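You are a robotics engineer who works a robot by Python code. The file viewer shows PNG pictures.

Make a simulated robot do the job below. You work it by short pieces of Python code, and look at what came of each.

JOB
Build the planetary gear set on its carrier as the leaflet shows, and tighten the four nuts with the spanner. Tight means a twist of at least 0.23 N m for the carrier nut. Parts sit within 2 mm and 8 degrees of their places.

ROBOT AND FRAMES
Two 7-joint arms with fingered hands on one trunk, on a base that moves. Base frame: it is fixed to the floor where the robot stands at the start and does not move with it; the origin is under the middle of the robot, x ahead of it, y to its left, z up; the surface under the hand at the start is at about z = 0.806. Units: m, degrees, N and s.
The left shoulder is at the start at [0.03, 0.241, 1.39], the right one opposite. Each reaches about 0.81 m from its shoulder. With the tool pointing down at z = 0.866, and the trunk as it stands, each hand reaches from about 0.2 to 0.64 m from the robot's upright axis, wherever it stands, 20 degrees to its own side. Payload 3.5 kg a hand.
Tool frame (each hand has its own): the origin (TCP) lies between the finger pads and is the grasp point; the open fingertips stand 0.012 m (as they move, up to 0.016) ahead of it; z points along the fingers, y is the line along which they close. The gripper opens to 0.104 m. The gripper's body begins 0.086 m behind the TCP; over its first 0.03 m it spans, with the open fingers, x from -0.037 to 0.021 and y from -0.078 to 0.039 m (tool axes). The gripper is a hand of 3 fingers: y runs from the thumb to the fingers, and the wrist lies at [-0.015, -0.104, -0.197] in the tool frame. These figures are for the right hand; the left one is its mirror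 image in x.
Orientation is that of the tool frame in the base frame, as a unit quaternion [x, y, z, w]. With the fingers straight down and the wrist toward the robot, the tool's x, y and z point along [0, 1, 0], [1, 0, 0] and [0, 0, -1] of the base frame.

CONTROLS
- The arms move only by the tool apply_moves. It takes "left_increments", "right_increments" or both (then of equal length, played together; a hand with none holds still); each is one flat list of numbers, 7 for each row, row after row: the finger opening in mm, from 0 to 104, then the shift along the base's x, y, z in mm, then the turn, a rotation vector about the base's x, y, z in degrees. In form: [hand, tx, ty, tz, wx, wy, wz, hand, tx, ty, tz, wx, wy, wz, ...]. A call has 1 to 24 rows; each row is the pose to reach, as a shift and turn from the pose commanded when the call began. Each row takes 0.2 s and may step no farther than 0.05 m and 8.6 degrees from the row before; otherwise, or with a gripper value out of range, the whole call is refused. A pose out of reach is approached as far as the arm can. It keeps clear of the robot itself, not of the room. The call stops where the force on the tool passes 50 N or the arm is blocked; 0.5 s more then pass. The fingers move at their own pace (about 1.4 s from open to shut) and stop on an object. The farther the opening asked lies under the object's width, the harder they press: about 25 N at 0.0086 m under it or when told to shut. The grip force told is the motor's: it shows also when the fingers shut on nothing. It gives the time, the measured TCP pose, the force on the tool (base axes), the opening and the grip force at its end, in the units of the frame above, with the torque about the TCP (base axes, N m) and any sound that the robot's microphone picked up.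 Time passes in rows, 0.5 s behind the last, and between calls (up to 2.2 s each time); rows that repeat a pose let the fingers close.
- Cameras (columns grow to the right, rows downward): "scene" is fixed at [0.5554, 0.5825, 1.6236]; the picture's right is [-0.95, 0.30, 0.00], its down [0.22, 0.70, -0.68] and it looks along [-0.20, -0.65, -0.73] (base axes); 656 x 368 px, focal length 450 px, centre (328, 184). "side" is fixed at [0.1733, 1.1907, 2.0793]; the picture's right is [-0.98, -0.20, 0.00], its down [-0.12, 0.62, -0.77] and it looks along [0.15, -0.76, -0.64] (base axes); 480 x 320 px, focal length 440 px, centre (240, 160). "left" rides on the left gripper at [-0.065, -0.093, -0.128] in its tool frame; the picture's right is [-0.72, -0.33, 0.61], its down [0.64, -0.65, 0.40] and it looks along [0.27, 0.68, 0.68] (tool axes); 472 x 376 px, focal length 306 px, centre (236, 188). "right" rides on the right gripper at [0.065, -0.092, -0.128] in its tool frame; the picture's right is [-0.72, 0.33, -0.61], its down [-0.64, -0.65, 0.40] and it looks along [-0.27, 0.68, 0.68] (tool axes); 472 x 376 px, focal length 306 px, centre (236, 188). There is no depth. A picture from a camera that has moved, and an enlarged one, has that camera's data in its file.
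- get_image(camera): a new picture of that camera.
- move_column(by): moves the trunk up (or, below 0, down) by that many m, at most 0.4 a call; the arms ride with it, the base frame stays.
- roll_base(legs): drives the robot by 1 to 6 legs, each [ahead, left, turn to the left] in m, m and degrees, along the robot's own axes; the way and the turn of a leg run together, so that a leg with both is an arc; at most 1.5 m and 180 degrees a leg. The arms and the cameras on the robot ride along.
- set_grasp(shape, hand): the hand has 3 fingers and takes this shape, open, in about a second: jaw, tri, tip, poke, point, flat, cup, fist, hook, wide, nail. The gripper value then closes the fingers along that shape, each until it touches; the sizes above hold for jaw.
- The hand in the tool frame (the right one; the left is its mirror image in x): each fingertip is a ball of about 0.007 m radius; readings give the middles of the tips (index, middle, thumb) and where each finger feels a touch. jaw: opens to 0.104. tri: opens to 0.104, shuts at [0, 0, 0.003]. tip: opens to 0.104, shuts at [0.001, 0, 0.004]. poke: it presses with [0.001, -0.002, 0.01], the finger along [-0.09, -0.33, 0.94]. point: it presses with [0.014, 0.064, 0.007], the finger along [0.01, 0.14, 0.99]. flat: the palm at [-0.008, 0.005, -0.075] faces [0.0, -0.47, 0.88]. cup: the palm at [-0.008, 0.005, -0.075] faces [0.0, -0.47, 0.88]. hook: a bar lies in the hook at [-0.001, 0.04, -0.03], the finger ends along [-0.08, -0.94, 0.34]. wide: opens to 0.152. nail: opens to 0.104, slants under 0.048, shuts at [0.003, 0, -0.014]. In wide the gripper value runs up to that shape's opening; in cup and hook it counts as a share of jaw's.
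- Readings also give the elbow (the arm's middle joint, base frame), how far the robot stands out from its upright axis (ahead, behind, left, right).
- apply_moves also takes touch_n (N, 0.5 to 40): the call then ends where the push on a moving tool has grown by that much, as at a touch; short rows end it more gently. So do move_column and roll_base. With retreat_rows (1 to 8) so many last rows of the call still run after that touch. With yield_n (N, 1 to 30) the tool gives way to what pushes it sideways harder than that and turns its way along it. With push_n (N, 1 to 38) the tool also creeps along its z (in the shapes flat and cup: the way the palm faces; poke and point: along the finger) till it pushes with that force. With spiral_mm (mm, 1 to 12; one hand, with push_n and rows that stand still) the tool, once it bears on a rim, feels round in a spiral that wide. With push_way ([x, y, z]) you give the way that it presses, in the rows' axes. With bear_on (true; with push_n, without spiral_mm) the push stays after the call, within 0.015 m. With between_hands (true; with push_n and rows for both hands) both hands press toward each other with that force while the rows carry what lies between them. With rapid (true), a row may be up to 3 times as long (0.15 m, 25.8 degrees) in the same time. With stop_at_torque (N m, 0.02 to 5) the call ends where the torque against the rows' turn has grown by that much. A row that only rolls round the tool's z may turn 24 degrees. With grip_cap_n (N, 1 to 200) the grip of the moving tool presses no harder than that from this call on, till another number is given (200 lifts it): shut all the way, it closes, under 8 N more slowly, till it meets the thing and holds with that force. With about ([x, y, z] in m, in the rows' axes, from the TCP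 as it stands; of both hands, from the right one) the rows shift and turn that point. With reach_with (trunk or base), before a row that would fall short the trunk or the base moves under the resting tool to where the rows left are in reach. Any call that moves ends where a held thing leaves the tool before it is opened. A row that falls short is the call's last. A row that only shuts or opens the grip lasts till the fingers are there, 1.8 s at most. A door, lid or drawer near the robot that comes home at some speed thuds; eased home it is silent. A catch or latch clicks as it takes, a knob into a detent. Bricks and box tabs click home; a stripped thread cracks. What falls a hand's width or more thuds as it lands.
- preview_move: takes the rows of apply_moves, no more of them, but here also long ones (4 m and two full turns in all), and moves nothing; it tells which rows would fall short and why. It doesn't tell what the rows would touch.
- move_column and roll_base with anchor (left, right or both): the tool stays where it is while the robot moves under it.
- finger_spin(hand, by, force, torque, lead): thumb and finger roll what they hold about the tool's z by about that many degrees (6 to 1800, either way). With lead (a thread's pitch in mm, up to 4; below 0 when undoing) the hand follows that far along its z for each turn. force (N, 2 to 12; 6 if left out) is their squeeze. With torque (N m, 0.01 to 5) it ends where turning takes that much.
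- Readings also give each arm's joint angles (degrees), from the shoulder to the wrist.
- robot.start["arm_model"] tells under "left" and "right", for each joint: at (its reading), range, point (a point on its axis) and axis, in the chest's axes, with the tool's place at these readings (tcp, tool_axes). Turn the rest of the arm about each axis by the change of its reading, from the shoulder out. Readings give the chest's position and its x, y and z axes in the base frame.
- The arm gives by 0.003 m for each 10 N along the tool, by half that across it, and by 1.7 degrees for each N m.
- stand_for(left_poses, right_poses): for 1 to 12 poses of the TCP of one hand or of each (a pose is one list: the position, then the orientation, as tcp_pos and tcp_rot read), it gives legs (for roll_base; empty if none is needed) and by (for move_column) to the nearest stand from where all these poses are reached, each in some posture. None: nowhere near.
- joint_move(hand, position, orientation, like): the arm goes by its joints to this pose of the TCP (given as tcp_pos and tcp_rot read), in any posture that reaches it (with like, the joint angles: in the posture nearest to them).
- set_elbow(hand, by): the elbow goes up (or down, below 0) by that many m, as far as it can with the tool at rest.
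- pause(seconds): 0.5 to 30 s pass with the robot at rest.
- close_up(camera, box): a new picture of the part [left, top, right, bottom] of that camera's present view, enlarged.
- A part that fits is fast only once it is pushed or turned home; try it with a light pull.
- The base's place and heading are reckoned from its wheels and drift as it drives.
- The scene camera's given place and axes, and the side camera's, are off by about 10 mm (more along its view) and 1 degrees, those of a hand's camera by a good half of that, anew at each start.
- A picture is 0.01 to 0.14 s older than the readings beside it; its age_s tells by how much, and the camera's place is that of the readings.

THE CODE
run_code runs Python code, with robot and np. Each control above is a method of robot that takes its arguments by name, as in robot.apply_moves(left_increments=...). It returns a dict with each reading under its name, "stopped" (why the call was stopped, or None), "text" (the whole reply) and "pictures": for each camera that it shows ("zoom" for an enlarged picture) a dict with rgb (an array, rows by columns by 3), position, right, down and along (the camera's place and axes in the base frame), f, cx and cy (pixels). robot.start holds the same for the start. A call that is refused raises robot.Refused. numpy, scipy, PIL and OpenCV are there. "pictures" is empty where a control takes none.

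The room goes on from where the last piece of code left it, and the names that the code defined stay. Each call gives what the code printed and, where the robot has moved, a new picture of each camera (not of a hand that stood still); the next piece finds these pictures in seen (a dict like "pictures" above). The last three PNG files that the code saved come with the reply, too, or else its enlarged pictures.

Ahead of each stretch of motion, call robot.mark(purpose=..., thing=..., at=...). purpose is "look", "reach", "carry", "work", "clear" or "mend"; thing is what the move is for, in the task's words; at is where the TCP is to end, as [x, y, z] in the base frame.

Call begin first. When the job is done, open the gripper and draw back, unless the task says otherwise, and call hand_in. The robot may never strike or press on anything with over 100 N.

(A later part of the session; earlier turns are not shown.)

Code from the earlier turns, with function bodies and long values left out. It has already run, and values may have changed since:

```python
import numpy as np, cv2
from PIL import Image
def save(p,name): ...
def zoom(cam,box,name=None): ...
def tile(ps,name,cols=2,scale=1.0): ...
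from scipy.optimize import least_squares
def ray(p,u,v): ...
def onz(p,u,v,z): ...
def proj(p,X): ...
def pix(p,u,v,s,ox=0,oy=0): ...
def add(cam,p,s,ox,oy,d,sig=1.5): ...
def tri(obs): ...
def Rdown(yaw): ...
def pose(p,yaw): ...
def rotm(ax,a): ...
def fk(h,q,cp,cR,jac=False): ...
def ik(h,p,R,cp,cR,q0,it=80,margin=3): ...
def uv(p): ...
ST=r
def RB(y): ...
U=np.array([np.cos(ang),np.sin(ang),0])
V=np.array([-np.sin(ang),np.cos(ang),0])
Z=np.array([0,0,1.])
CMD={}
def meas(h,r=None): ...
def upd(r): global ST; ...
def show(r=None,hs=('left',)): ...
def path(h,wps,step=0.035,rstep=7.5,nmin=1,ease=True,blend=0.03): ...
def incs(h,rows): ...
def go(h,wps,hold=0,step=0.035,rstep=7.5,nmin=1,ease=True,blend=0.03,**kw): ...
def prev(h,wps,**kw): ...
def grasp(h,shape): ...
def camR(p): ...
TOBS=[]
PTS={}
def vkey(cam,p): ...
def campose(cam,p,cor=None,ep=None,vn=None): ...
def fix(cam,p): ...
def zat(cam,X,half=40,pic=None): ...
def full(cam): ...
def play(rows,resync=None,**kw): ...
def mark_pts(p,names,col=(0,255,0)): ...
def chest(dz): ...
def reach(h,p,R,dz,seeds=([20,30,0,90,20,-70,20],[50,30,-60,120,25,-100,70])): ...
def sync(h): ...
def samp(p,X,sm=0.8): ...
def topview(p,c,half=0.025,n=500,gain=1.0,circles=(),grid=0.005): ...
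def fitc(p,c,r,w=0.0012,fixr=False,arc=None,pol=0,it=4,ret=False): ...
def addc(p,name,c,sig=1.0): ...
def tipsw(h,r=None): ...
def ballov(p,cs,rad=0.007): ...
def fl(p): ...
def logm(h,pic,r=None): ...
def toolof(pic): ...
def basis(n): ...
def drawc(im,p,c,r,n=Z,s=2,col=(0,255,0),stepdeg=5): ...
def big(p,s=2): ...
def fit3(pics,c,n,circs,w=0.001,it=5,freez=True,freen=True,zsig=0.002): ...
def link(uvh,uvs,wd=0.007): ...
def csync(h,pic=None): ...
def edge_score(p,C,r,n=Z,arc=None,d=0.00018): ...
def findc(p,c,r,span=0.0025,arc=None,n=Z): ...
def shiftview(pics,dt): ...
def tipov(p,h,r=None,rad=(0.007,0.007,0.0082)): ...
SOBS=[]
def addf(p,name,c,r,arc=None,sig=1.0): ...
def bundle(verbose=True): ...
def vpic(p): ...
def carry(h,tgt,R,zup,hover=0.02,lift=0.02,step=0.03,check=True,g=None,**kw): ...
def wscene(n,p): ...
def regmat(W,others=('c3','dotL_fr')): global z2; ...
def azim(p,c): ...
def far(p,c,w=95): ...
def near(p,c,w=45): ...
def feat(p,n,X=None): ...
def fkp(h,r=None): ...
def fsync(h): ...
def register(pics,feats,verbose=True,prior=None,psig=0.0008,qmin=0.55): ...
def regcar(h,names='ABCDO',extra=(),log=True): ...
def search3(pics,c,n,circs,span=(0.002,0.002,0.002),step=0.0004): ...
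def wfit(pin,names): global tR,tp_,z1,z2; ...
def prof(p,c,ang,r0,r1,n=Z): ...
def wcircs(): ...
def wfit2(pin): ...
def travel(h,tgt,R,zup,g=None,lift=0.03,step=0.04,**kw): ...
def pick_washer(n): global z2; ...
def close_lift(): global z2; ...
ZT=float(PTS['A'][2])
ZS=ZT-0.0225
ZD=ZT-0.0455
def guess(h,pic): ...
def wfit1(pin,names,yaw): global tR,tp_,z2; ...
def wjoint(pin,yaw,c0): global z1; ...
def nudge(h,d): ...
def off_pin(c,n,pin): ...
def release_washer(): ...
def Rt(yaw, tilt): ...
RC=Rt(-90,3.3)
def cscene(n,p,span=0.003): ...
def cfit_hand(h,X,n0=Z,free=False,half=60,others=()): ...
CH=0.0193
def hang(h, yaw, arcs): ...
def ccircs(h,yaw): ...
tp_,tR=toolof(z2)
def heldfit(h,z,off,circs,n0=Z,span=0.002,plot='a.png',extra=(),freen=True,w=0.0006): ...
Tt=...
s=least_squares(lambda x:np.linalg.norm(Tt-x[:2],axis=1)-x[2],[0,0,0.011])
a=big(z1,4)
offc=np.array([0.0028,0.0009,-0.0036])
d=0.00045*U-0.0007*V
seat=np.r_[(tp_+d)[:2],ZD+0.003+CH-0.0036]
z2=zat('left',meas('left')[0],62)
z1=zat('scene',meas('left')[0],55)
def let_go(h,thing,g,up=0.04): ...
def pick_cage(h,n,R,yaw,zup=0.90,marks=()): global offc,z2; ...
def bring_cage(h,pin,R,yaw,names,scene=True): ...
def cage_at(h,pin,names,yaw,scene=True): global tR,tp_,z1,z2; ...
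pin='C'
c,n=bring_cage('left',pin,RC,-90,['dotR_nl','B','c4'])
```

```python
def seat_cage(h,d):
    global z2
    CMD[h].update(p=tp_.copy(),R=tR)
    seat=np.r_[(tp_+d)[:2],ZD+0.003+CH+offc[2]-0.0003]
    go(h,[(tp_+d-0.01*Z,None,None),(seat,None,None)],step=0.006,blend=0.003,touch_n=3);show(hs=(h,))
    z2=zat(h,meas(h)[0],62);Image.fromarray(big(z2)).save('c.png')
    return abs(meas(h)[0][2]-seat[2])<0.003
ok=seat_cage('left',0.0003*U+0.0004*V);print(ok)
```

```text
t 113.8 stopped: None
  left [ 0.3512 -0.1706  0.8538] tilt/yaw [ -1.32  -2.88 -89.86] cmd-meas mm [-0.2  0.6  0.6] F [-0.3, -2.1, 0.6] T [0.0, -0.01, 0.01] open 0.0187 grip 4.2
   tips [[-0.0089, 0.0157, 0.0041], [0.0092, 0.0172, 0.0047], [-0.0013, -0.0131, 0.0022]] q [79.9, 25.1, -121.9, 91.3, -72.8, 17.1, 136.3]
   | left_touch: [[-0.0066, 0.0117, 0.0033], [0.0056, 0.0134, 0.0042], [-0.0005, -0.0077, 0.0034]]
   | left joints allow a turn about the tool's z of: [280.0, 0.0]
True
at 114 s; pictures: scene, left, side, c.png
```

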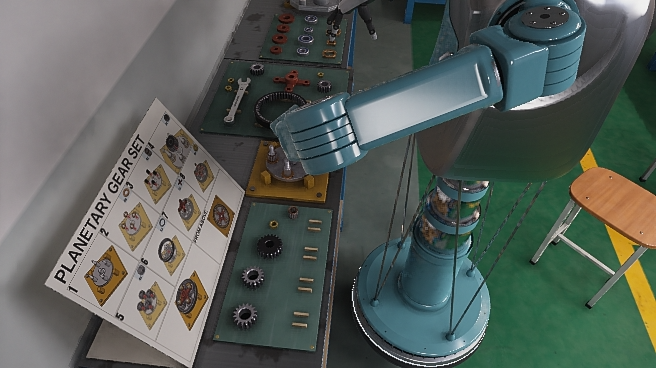

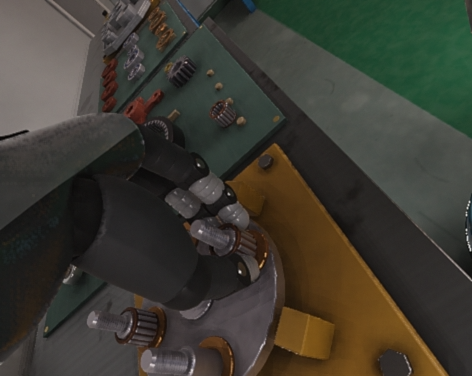

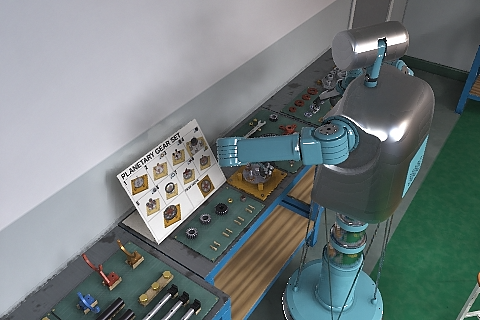

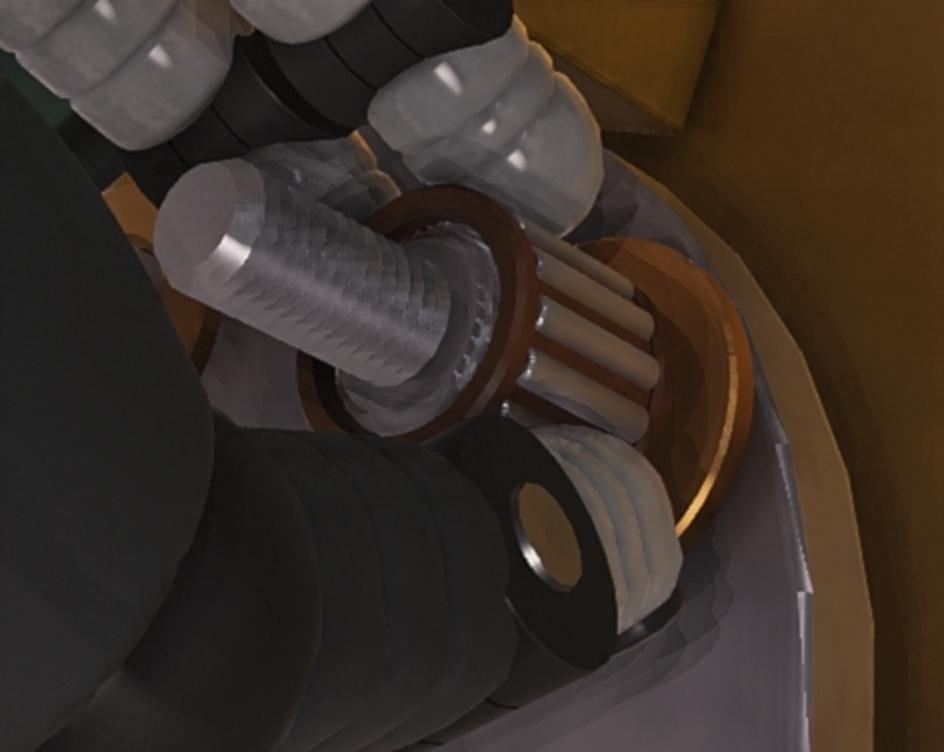

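```python
let_go('left','needle cage',32)
RC0=Rt(0,3.3)
X=PTS['c3'];tgt=X-RC0.apply([0.0015,0.001,-0.004])
robot.mark(purpose="reach",thing="needle cage",at=fl(tgt))
grasp('right','tri');sync('right')
p0=CMD['left']['p']
wl=[(np.r_[p0[:2],0.902],None,None),(np.r_[0.5*p0[:2]+0.5*tgt[:2]+0.02*U[:2],0.902],Rt(-45,3.3),34),(tgt+[0,0,0.045],RC0,34),(tgt+[0,0,0.02],RC0,34)]
tr=PTS['c4']-RC0.apply([-0.0015,0.001,-0.004])
wr=[(tr+[0,0,0.075],RC0,36)]
rl=path('left',wl,step=0.035,blend=0.015);rr=path('right',wr,nmin=len(rl))
t=robot.preview_move(left_increments=incs('left',rl),right_increments=incs('right',rr))['text'];print(len(rl),t)
if 'every row' in t:
    play({'left':rl,'right':rr});show(hs=('left','right'))
```

```text
16 every row is in reach
left fingertips at the last pose, as now bent (base frame): [[0.441, -0.068, 0.838], [0.449, -0.052, 0.839], [0.402, -0.041, 0.837]]
right fingertips at the last pose, as now bent (base frame): [[0.311, -0.339, 0.896], [0.305, -0.356, 0.895], [0.201, -0.3, 0.89]]
t 119.6 stopped: None
  left [ 0.4245 -0.0501  0.8418] tilt/yaw [-1.2  -2.98 -0.41] cmd-meas mm [-0.9 -0.7 -0.7] F [0.0, -0.5, -0.5] T [-0.02, 0.03, 0.0] open 0.0344 grip 0.1
   tips [[-0.0085, 0.0232, 0.0043], [0.0077, 0.0244, 0.0045], [0.0, -0.0239, 0.0027]] q [71.0, 38.7, -121.9, 113.5, 5.7, -67.5, 112.0]
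  right [ 0.2546 -0.3231  0.8956] tilt/yaw [-1.31 -3.04  0.01] cmd-meas mm [ 1.2 -1.1  0.5] F [0.2, 1.0, 0.5] T [0.0, -0.03, -0.01] open 0.036 grip 0.1
   tips [[0.0076, 0.0242, 0.0041], [-0.009, 0.0245, 0.0029], [0.0004, -0.0254, 0.0031]] q [-5.9, 18.6, -28.4, 129.2, -10.6, -77.9, 34.2]
   | left joints allow a turn about the tool's z of: [350.0, -100.0]
   | right joints allow a turn about the tool's z of: [40.0, -290.0]
at 120 s; pictures: scene, right, left, side
```

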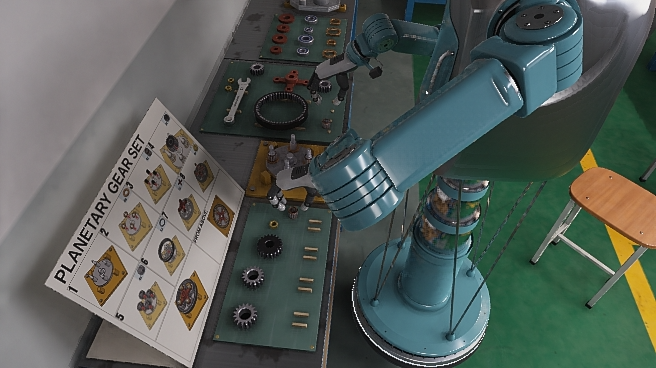

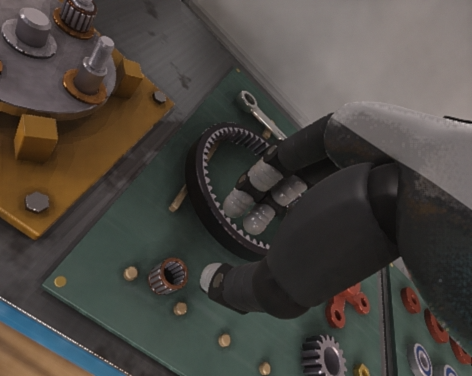

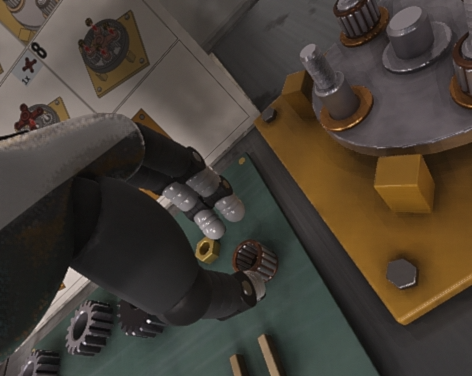

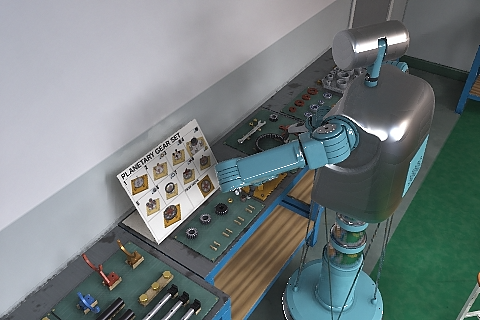

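```python
rn=['D','O','dotR_nl','dotR_fl','c4','b_nr','b_fr','spr','pl3','peg1','peg2','peg4']
RZ={n:zat('right',PTS[n],42) for n in rn};logm('right',RZ['D'])
rt=zat('right',meas('right')[0],75);st=zat('scene',meas('right')[0],55)
tile([mark_pts(RZ[n],[n]) for n in rn[:6]],'a.png',cols=3);tile([mark_pts(RZ[n],[n]) for n in rn[6:]],'b.png',cols=3)
T=tipsw('right');tile([tipov(rt,'right')[:736,100:850],ballov(st,T)[:,300:1000]],'c.png')
```

```text
at 120 s; pictures: a.png, b.png, c.png
```

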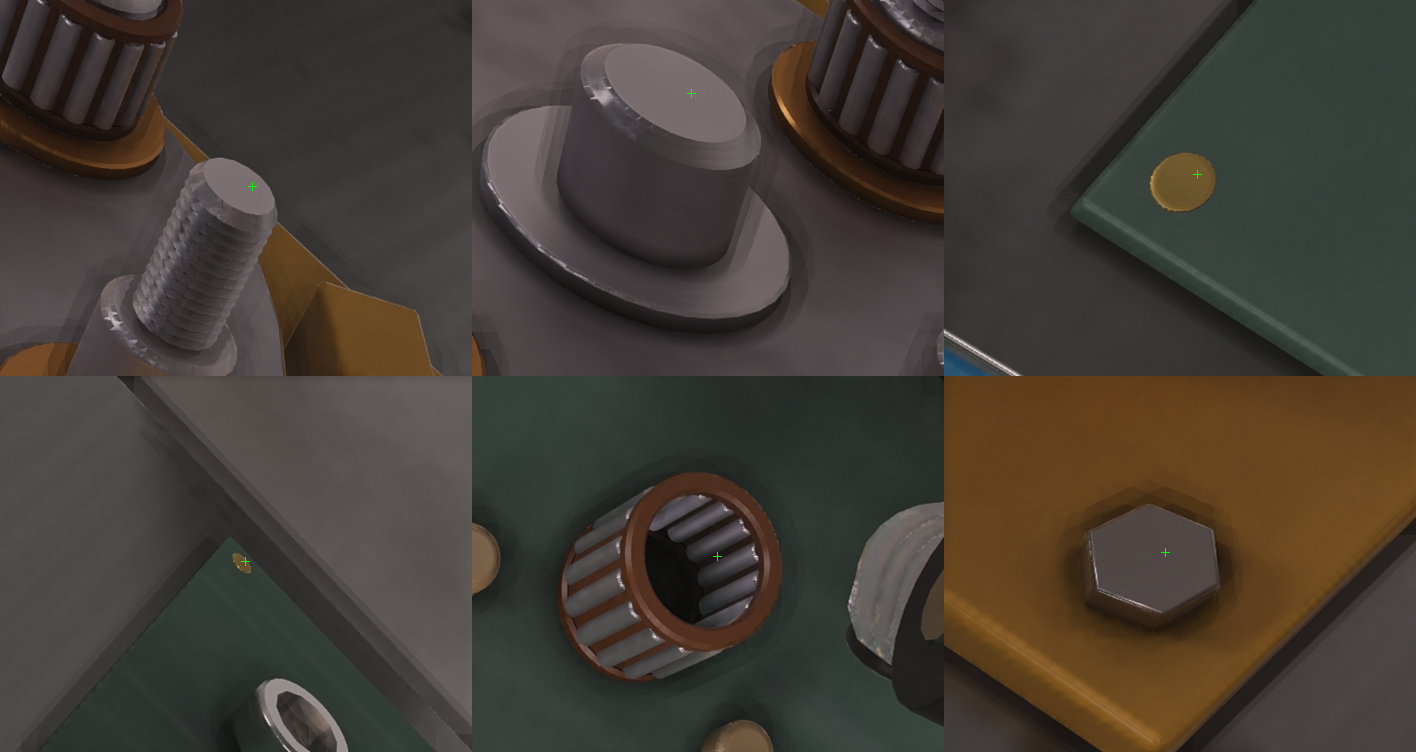

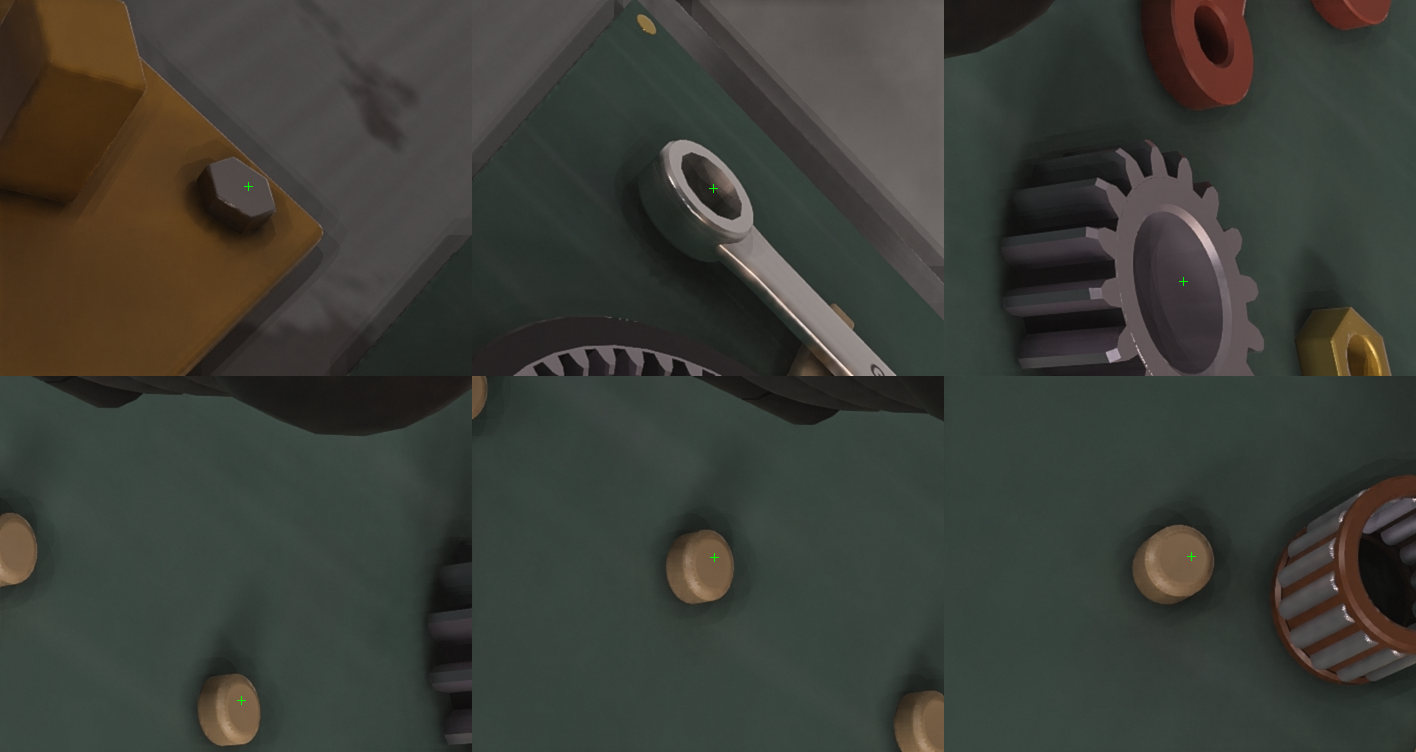

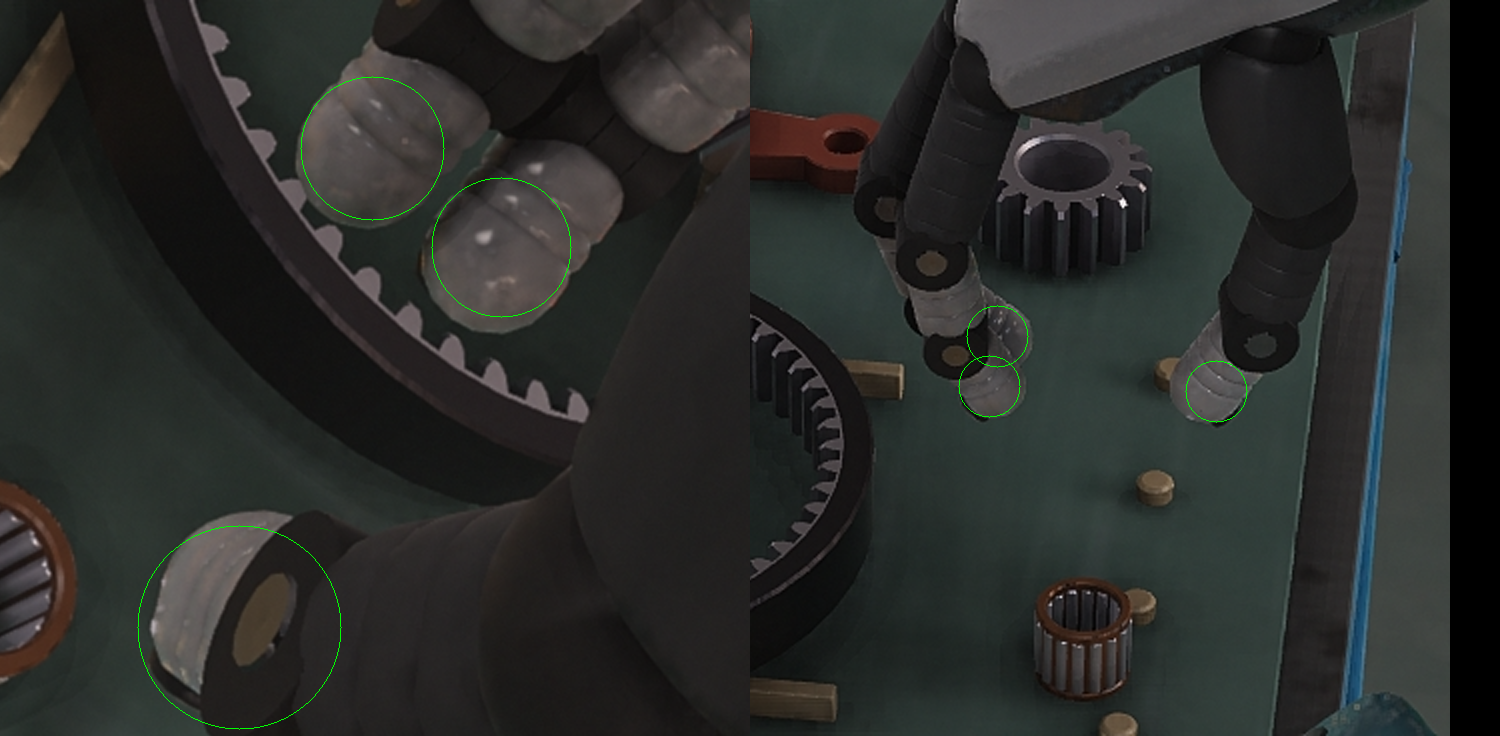

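```python
add('right',RZ['D'],1,0,0,dict(D=(237,186)),1);add('right',RZ['O'],1,472,0,dict(O=(676,93)),1);add('right',RZ['dotR_nl'],1,944,0,dict(dotR_nl=(1184,181)),1)
add('right',RZ['dotR_fl'],1,0,376,dict(dotR_fl=(242,563)),1);add('right',RZ['c4'],1,472,376,dict(c4=(705,560)),1);add('right',RZ['b_nr'],1,944,376,dict(b_nr=(1155,555)),1.5)
add('right',RZ['b_fr'],1,0,0,dict(b_fr=(242,187)));add('right',RZ['spr'],1,472,0,dict(spr=(712,186)));add('right',RZ['pl3'],1,944,0,dict(pl3=(1181,291)),2)
add('right',RZ['peg1'],1,0,376,dict(peg1=(241,707)),2);add('right',RZ['peg2'],1,472,376,dict(peg2=(710,564)),2);add('right',RZ['peg4'],1,944,376,dict(peg4=(1181,560)),2)
tp=np.array(ST['right_fingertips'])
TOBS.append(('right',rt,467/2,156/2,tp[0],0.0008));TOBS.append(('right',rt,594/2,262/2,tp[1],0.0008))
for (u,v),t_,sg in zip(((544,388),(551,339),(758,388)),tp,(.0008,.0008,.001)): SOBS.append((st,u/2,v/2,RZ['D'],t_,sg))
keep={k:PTS[k].copy() for k in('c2',)}
bundle(['A','B','C','D','O','c3','c4','sun','pl1','pl2','pl3','pl4','n1','n2','n3','n4','spd','spr'])
ZT=float(PTS['A'][2]);ZS=ZT-0.0225;ZD=ZT-0.0455
def grip_cage(h,n,R,yaw,marks=()):
    global z2,offc
    X=PTS[n];o=np.array([0.0015 if h=='left' else -0.0015,0.001,-0.004]);tgt=X-R.apply(o)
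    robot.mark(purpose="reach",thing="needle cage",at=fl(tgt))
    z2=zat(h,X,70);logm(h,z2);g_=guess(h,z2);ms=[zat(h,PTS[m],42) for m in marks]
    register([z2]+ms,[feat(z2,n)]+[feat(a,m) for a,m in zip(ms,marks)],prior=g_);p,Rr=toolof(z2);print('guess',g_,'true',p,'cage in tool',Rr.inv().apply(X-p))
    CMD[h].update(p=p.copy(),R=Rr)
    go(h,[(np.r_[tgt[:2],min(p[2],tgt[2]+0.02)-0.003],R,32),(tgt,R,32)],step=0.008 if p[2]-tgt[2]<0.03 else 0.015,blend=0.005)
    go(h,[(None,None,0)],grip_cap_n=4);show(hs=(h,))
    z2=zat(h,X,62);logm(h,z2);ms=[zat(h,PTS[m],42) for m in marks]
    register([z2]+ms,[feat(a,m) for a,m in zip(ms,marks)],prior=0.5*tgt+0.5*guess(h,z2),psig=0.0005);p,Rr=toolof(z2);CMD[h].update(p=p.copy(),R=Rr)
    o=np.array([0.002 if h=='left' else -0.002,0.0015,0]);o[2]=Rr.inv().apply(np.r_[(p+Rr.apply(o))[:2],X[2]]-p)[2]
    c,nn=heldfit(h,z2,o,ccircs(h,yaw),plot='b.png',freen=False,span=0.003);offc=Rr.inv().apply(c-p);return offc
grip_cage('left','c3',RC0,0,marks=('A','dotL_fr'))
pin='A';c,n=bring_cage('left',pin,RC0,0,'BCDO')
```

```text
rms 0.4 big: []
tip res [-1.7 -1.  -0.4  0.   1.4 -0.5  1.4  0.4 -0.2 -0.2  0.2 -1.  -0.6  0.8 -0.2 -0.4 -0.1  0.1  0.7  0.   0.9  1.  -0.3 -0.  -0.2 -0.3  2.7  1.2]
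scene [-15.5   9.2   6.2] [-0.05  1.52 -0.61] sd [2.1 1.9 2. ] [0.1  0.11 0.09]
left [ 3.6  0.2 -5.7] [ 0.2   0.36 -0.25] sd [0.5 0.4 0.5] [0.09 0.09 0.08]
right [-0.7  3.5 -1.2] [ 0.34 -0.23 -0.15] sd [0.6 0.6 0.7] [0.1  0.11 0.1 ]
ep {0: array([-0.0002,  0.0001, -0.0068])} view noise max 1.91 0.07
A [ 0.4104 -0.1506  0.8816] [0.4 0.4 0.5]
B [ 0.4333 -0.21    0.8816] [0.4 0.4 0.5]
C [ 0.351  -0.1735  0.8816] [0.4 0.4 0.5]
D [ 0.374  -0.2329  0.8816] [0.4 0.4 0.5]
O [ 0.3922 -0.1918  0.8566] [0.4 0.4 0.5]
c3 [ 0.425  -0.0498  0.8252] [0.5 0.4 0.6]
c4 [ 0.2563 -0.3259  0.8252] [0.5 0.5 0.6]
n1 [ 0.4742 -0.0335  0.8141] [0.5 0.4 0.6]
n2 [ 0.4696 -0.606   0.8142] [1.1 1.1 0.6]
n3 [ 0.4844 -0.5697  0.8142] [1.1 1.  0.6]
n4 [ 0.1981 -0.5613  0.8142] [0.8 1.  0.6]
pl1 [0.5449 0.0878 0.8255] [0.6 0.7 0.6]
pl2 [0.5764 0.1659 0.8255] [0.7 0.6 0.6]
pl3 [ 0.2079 -0.4928  0.8255] [0.7 0.8 0.6]
pl4 [ 0.3824 -0.6352  0.8254] [1.1 1.2 0.6]
spd [ 0.2938 -0.5531  0.8278] [1.  1.  0.9]
spr [ 0.507 -0.414  0.822] [0.8 0.7 0.7]
sun [0.4961 0.0248 0.8255] [0.6 0.7 1.1]
view shift mm [ 0.09 -0.62 -1.02] resid [ 0.4  0.4 -0.5 -0.7 -0.9 -0.3] [(0.66, 15.8), (0.87, 22.4), (0.87, 25.0)]
guess [ 0.4236 -0.0501  0.8414] true [ 0.4237 -0.0507  0.8404] cage in tool [ 0.0014 -0.      0.0151]
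t 122.0 stopped: None
  left [ 0.4228 -0.0505  0.8222] tilt/yaw [-0.83 -3.14  0.1 ] cmd-meas mm [ 0.9 -0.4 -1. ] F [-0.3, 0.7, 0.1] T [-0.02, 0.02, 0.0] open 0.0156 grip 3.5
   tips [[-0.0092, 0.0112, 0.0036], [0.0077, 0.0145, 0.0044], [0.0002, -0.0192, 0.0033]] q [68.3, 37.1, -121.6, 109.7, 4.3, -66.8, 112.8]
   | left_mean force: [0.12, 0.21, 0.18]
   | left_touch: [[-0.0046, 0.0059, 0.0043], [0.0062, 0.0092, 0.0051], [0.0009, -0.0127, 0.0032]]
   | right_mean force: [-0.1, -0.21, 0.03]
   | left joints allow a turn about the tool's z of: [350.0, -110.0]
view shift mm [ 0.19 -0.06 -0.23] resid [ 0.1 -0.7 -0.3  0.8] [(0.92, 22.6), (0.84, 25.0)]
held [ 0.4232 -0.0472  0.8252] n [0. 0. 1.] q 0.58 tool [ 0.0029 -0.0016 -0.004 ]
t 123.9 stopped: None
  left [ 0.4126 -0.1549  0.893 ] tilt/yaw [-1.56 -3.07  0.02] cmd-meas mm [-1.7  0.9 -1. ] F [-0.1, 0.0, -0.1] T [0.01, 0.02, -0.01] open 0.0151 grip 3.6
   tips [[-0.0092, 0.0112, 0.0036], [0.0094, 0.0145, 0.003], [0.0002, -0.0192, 0.0033]] q [75.0, 23.2, -113.2, 109.1, 20.3, -76.7, 108.0]
   | left_touch: [[-0.0058, 0.0057, 0.0043], [0.0074, 0.0091, 0.0045], [0.0006, -0.0132, 0.0029]]
   | left joints allow a turn about the tool's z of: [80.0, -100.0]
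view shift mm [-0.15  0.37 -0.62] resid [ 0.2 -0.2  0.1  0.4 -0.1  0.  -0.1 -0.2] [(0.91, 24.0), (0.69, 19.2), (0.91, 24.2), (0.72, 20.6)]
true tcp [ 0.4116 -0.1548  0.892 ] cmd-true mm [-0.75  0.85  0.05] fk-true [0.4 0.3 0.8]
held [ 0.4113 -0.1517  0.8958] n [0. 0. 1.] q 0.52 tool [ 0.0027 -0.0013 -0.004 ]
bottom off pin u,v 1.3 -0.6 z 0.8765
at 124 s; pictures: scene, left, side, b.png, a.png
```

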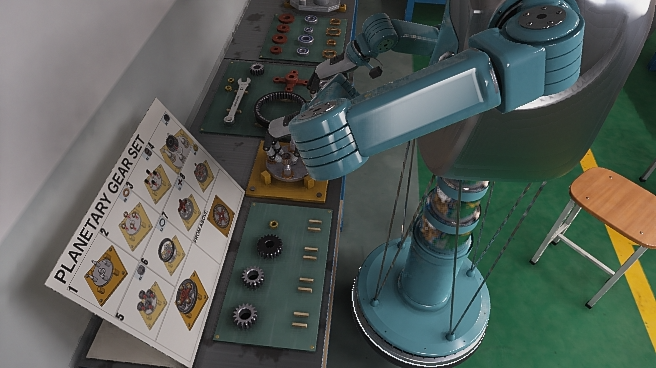

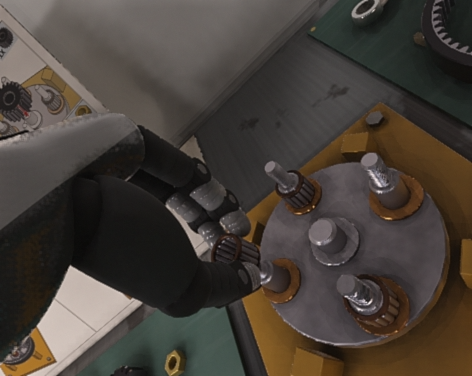

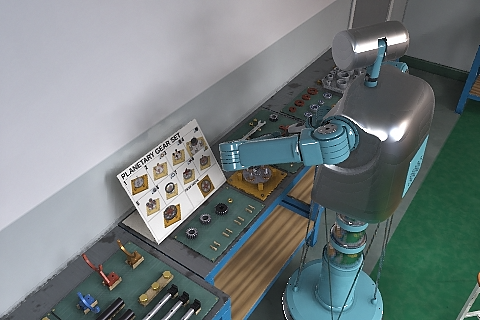

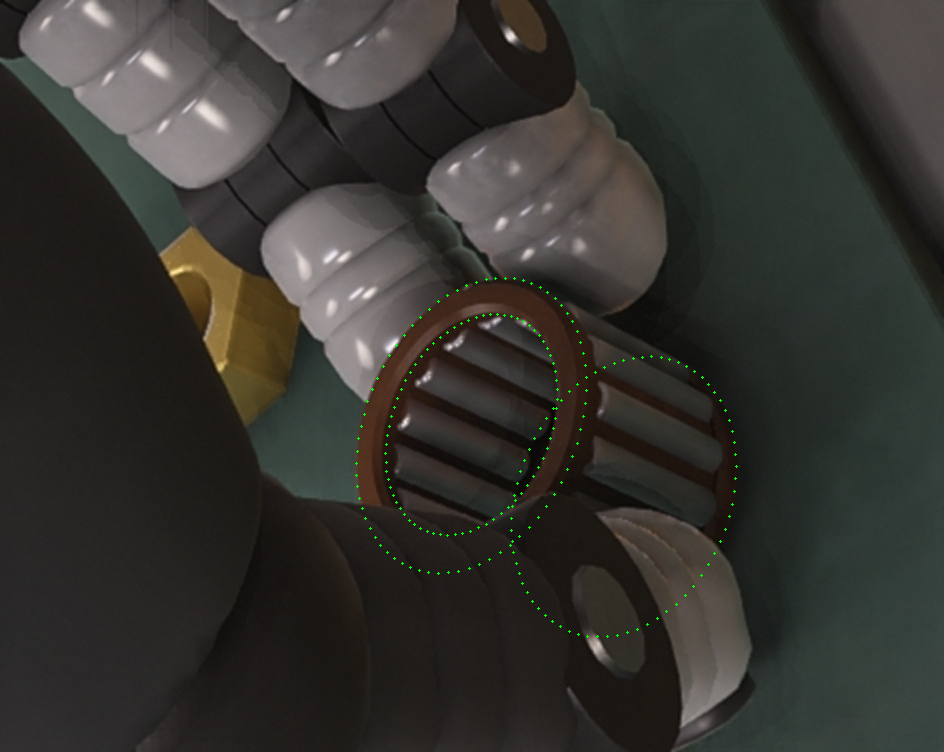

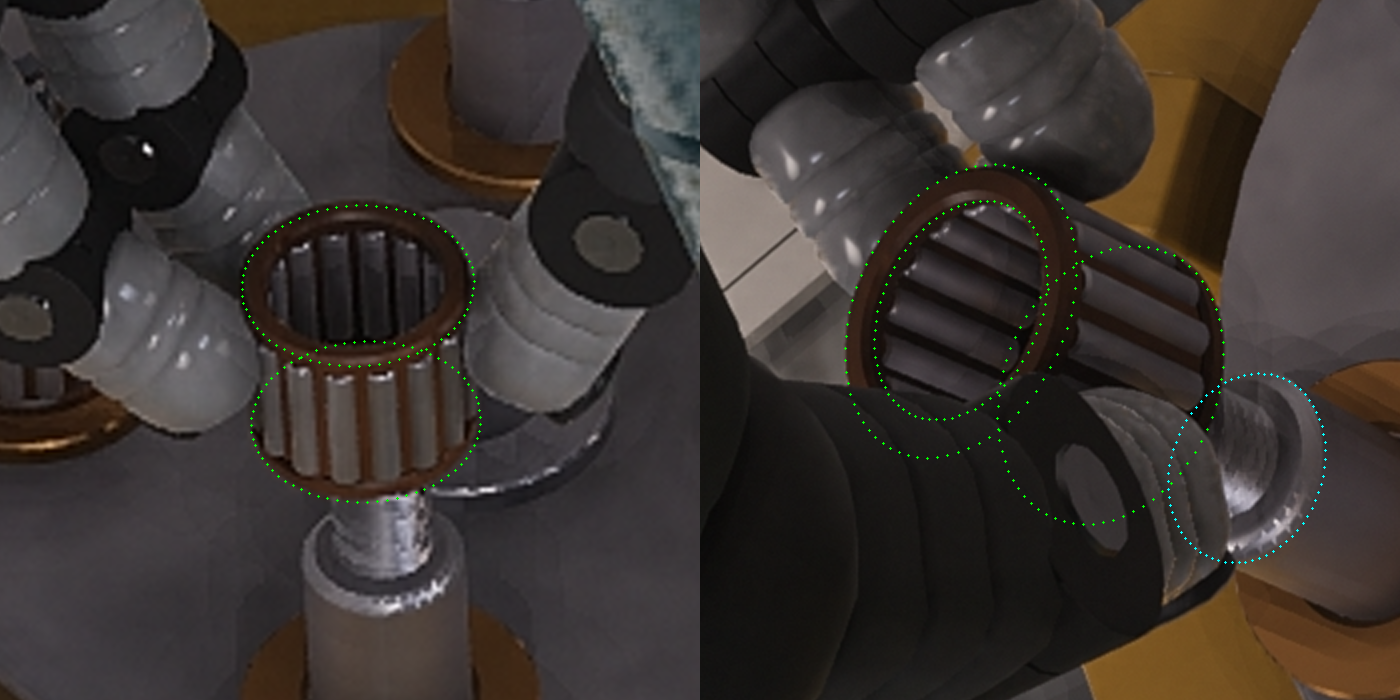

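```python
ok=seat_cage('left',np.r_[PTS[pin][:2]-c[:2],0]);print(ok)
if ok:
    let_go('left','needle cage',32)
    X=PTS['sun'];robot.mark(purpose="reach",thing="sun gear",at=fl(X-[0,0,0.005]))
    travel('left',X+[0,0,0.035],Rt(0,2),0.902,g=72,lift=0.015);show()
    CMD['right']['p']=guess('right',full('right'))
    grip_cage('right','c4',RC0,0,marks=('dotR_nl',))
```

```text
t 126.0 stopped: None
  left [ 0.4102 -0.1534  0.8552] tilt/yaw [-1.56 -3.07  0.02] cmd-meas mm [ 0.5 -0.4 -1.1] F [-0.4, -0.9, -0.3] T [-0.01, -0.04, 0.0] open 0.0151 grip 3.6
   tips [[-0.0092, 0.0112, 0.0036], [0.0094, 0.0145, 0.003], [0.0002, -0.0192, 0.0033]] q [71.2, 21.6, -115.4, 103.8, 16.3, -73.6, 110.0]
   | left_touch: [[-0.0054, 0.0063, 0.0041], [0.0071, 0.0093, 0.0042], [0.001, -0.013, 0.0031]]
   | left joints allow a turn about the tool's z of: [360.0, -120.0]
True
t 129.3 stopped: None
  left [0.4956 0.0258 0.8613] tilt/yaw [-0.88 -1.8   0.25] cmd-meas mm [ 0.5 -1.  -0.8] F [0.2, -0.2, -0.8] T [-0.02, -0.01, 0.02] open 0.0714 grip 0.0
   tips [[-0.0094, 0.0428, 0.0048], [0.0086, 0.0428, 0.0043], [-0.0006, -0.0441, 0.0031]] q [77.5, 54.5, -121.9, 111.6, 9.8, -51.0, 102.2]
   | left joints allow a turn about the tool's z of: [340.0, -120.0]
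view shift mm [-0.26  0.22 -1.55] resid [ 0.4 -0.2 -1.2  0.3] [(0.95, 16.2), (1.0, 25.0)]
guess [ 0.2546 -0.3241  0.8952] true [ 0.2544 -0.3239  0.8937] cage in tool [-0.0011 -0.0014  0.0685]
t 132.1 stopped: None
  right [ 0.2558 -0.325   0.8234] tilt/yaw [-1.21 -2.97  0.1 ] cmd-meas mm [ 0.4  0.8 -2.2] F [-0.1, -0.3, -0.2] T [0.01, -0.02, 0.03] open 0.0162 grip 3.5
   tips [[0.0088, 0.014, 0.0038], [-0.0087, 0.0161, 0.0034], [0.0002, -0.0181, 0.0035]] q [-8.4, 17.9, -28.9, 116.0, -14.1, -63.2, 37.7]
   | left_mean force: [0.13, 0.1, 0.03]
   | right_mean force: [0.07, 0.11, 0.37]
   | right_touch: [[0.0052, 0.009, 0.0045], [-0.0065, 0.0104, 0.0041], [-0.0015, -0.0106, 0.0037]]
   | right joints allow a turn about the tool's z of: [30.0, -280.0]
view shift mm [0.57 0.14 0.12] resid [-0.4 -0.1] [(1.0, 25.0)]
held [ 0.2559 -0.326   0.8252] n [0. 0. 1.] q 0.55 tool [-0.002   0.0002 -0.0031]
at 132 s; pictures: scene, right, left, side, c.png, b.png
```

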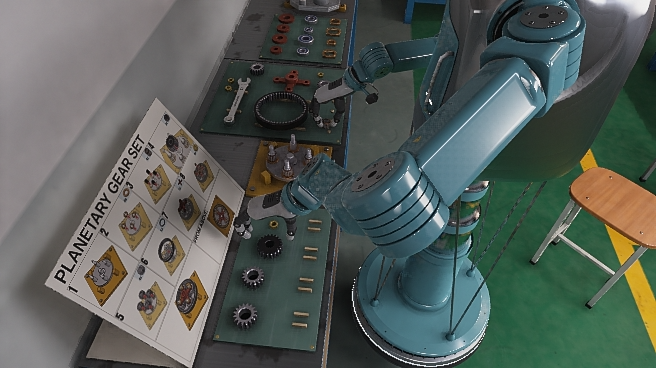

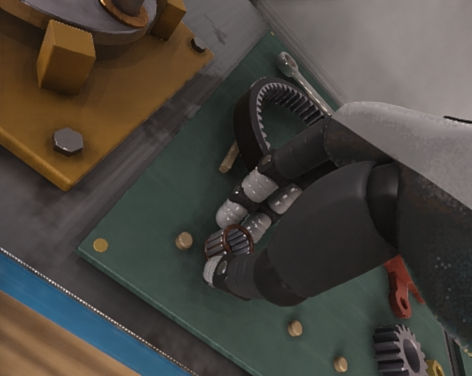

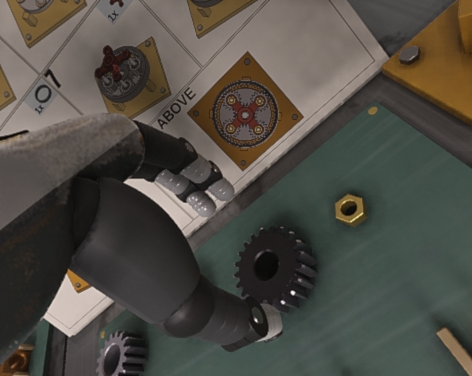

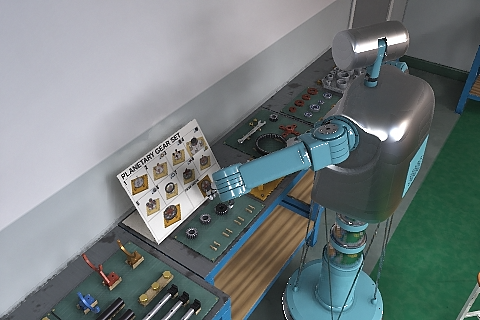

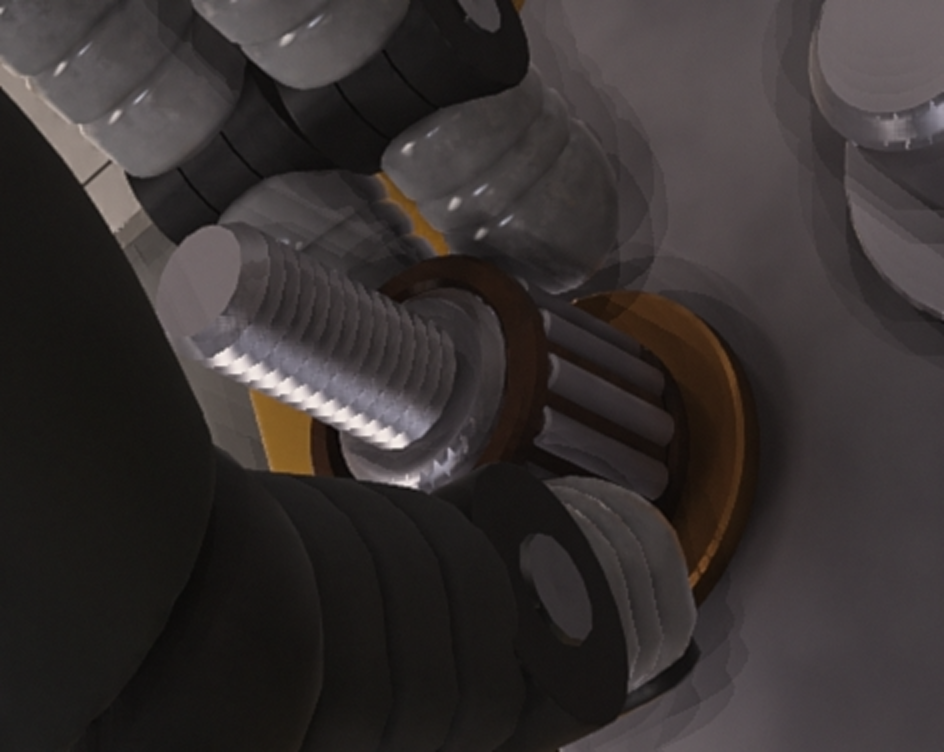

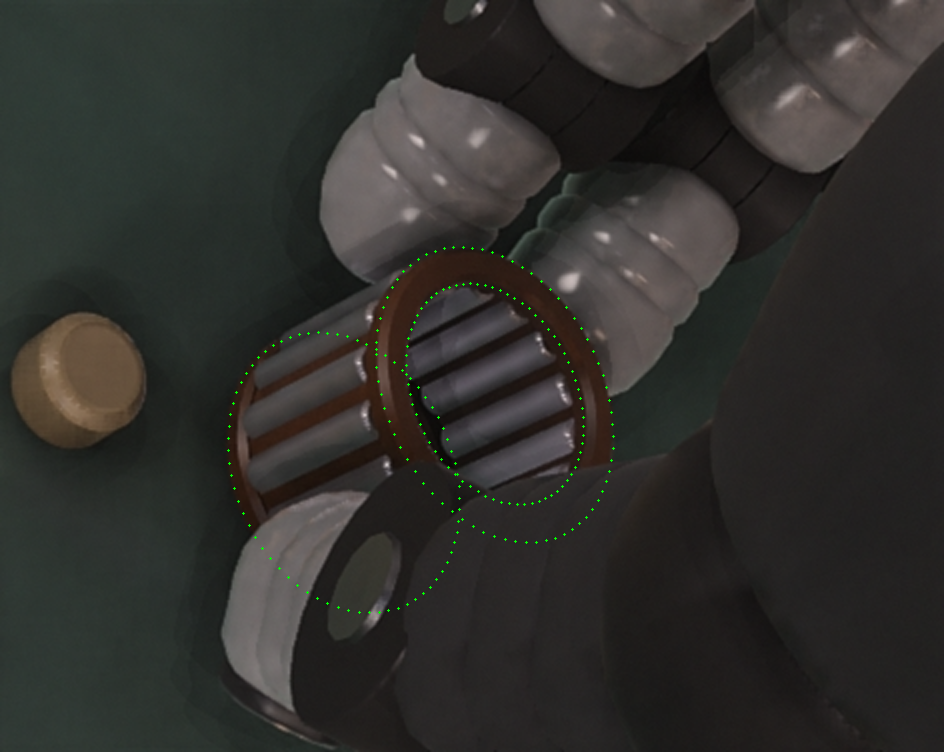

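```python
pin='D';c,n=bring_cage('right',pin,RC0,0,'ABCO')
off=np.r_[PTS[pin][:2]-c[:2],0];print(off)
```

```text
t 134.1 stopped: None
  right [ 0.3742 -0.2312  0.8931] tilt/yaw [-1.21 -2.97  0.01] cmd-meas mm [ 0.5  0.1 -0.3] F [0.5, 1.1, 0.2] T [-0.01, 0.02, 0.02] open 0.015 grip 4.3
   tips [[0.0091, 0.0144, 0.0028], [-0.0078, 0.015, 0.0045], [0.0003, -0.0157, 0.0033]] q [19.5, 5.4, -49.0, 104.4, -14.8, -84.3, 48.9]
   | right_touch: [[0.005, 0.0093, 0.0038], [-0.0051, 0.0117, 0.0046], [0.0004, -0.0098, 0.0041]]
   | right joints allow a turn about the tool's z of: [20.0, -230.0]
view shift mm [ 0.26 -0.27 -0.01] resid [ 0.3 -0.1  0.1  0.1 -0.3 -0.4 -0.1  0.5] [(0.96, 24.8), (0.92, 23.0), (0.7, 19.3), (0.77, 20.7)]
true tcp [ 0.3743 -0.2308  0.8933] cmd-true mm [ 0.44 -0.25 -0.5 ] fk-true [0.1 1.1 0.6]
held [ 0.3741 -0.2325  0.8964] n [0. 0. 1.] q 0.6 tool [-0.0016  0.0007 -0.0031]
bottom off pin u,v -0.05 0.47 z 0.8771
[-0.0002 -0.0005  0.    ]
at 134 s; pictures: scene, right, side, a.png
```

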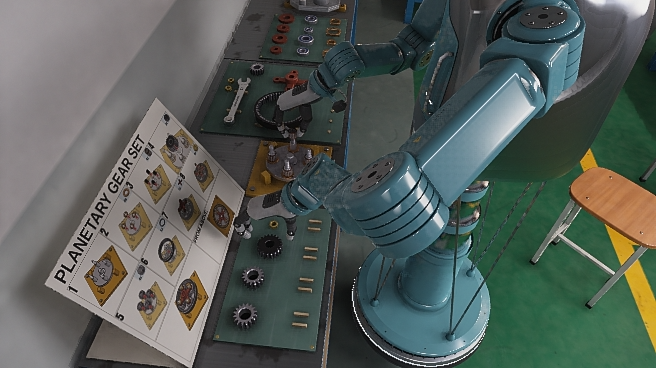

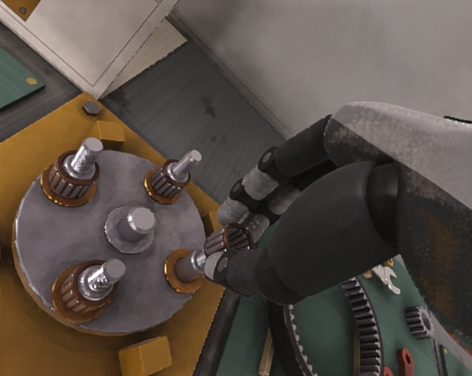

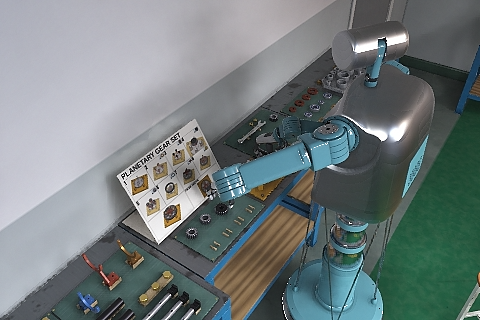

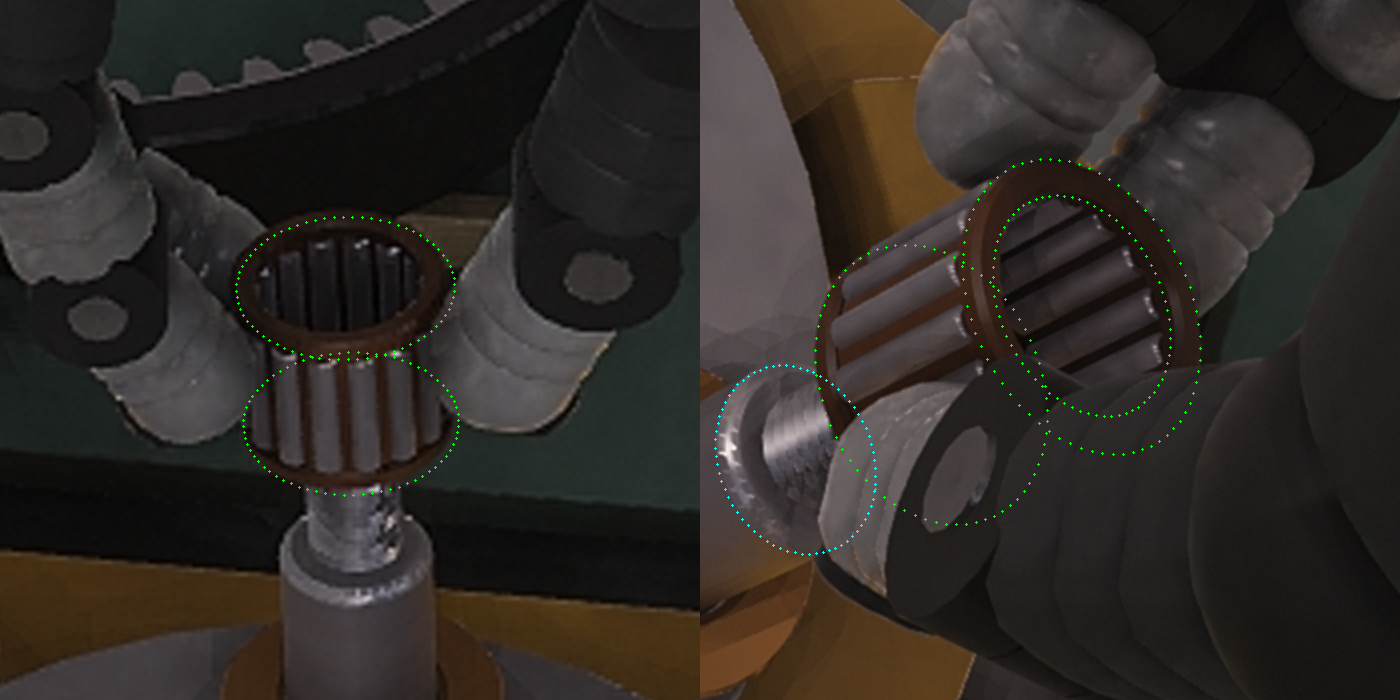

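```python
ok=seat_cage('right',-0.0005*U-0.0001*V);print(ok)
if ok:
    let_go('right','needle cage',32)
    X=PTS['pl3'];robot.mark(purpose="clear",thing="needle cage",at=fl(X+[0,0,0.06]))
    travel('right',X+[0,0,0.06],Rt(0,2),0.902,g=62,lift=0.008);show(hs=('right',))
    zs1=zat('scene',PTS['O'],55);Image.fromarray(big(zs1)).save('a.png')
```

```text
t 136.2 stopped: None
  right [ 0.3742 -0.2309  0.8551] tilt/yaw [-1.26 -2.88 -0.56] cmd-meas mm [-0.4  0.2 -0.1] F [-0.6, -0.2, 0.3] T [0.02, 0.03, 0.01] open 0.0151 grip 3.5
   tips [[0.0091, 0.0144, 0.0028], [-0.0078, 0.015, 0.0045], [0.0003, -0.0157, 0.0033]] q [18.2, 6.1, -50.3, 98.3, -16.4, -77.7, 52.7]
   | right_touch: [[0.0056, 0.0094, 0.0048], [-0.0062, 0.0103, 0.0033], [0.0, -0.0112, 0.0036]]
   | right joints allow a turn about the tool's z of: [20.0, -170.0]
True
t 140.3 stopped: None
  right [ 0.2074 -0.4931  0.8864] tilt/yaw [-0.71 -1.84 -0.43] cmd-meas mm [ 0.5  0.3 -0.9] F [0.0, 0.0, -0.8] T [-0.01, 0.0, -0.01] open 0.0625 grip 0.0
   tips [[0.0084, 0.0385, 0.0044], [-0.0093, 0.038, 0.0043], [-0.0006, -0.0391, 0.0025]] q [-7.2, 57.5, -19.1, 121.7, 18.9, -54.3, 47.2]
   | right joints allow a turn about the tool's z of: [110.0, -220.0]
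at 140 s; pictures: scene, right, side, c.png, a.png
```

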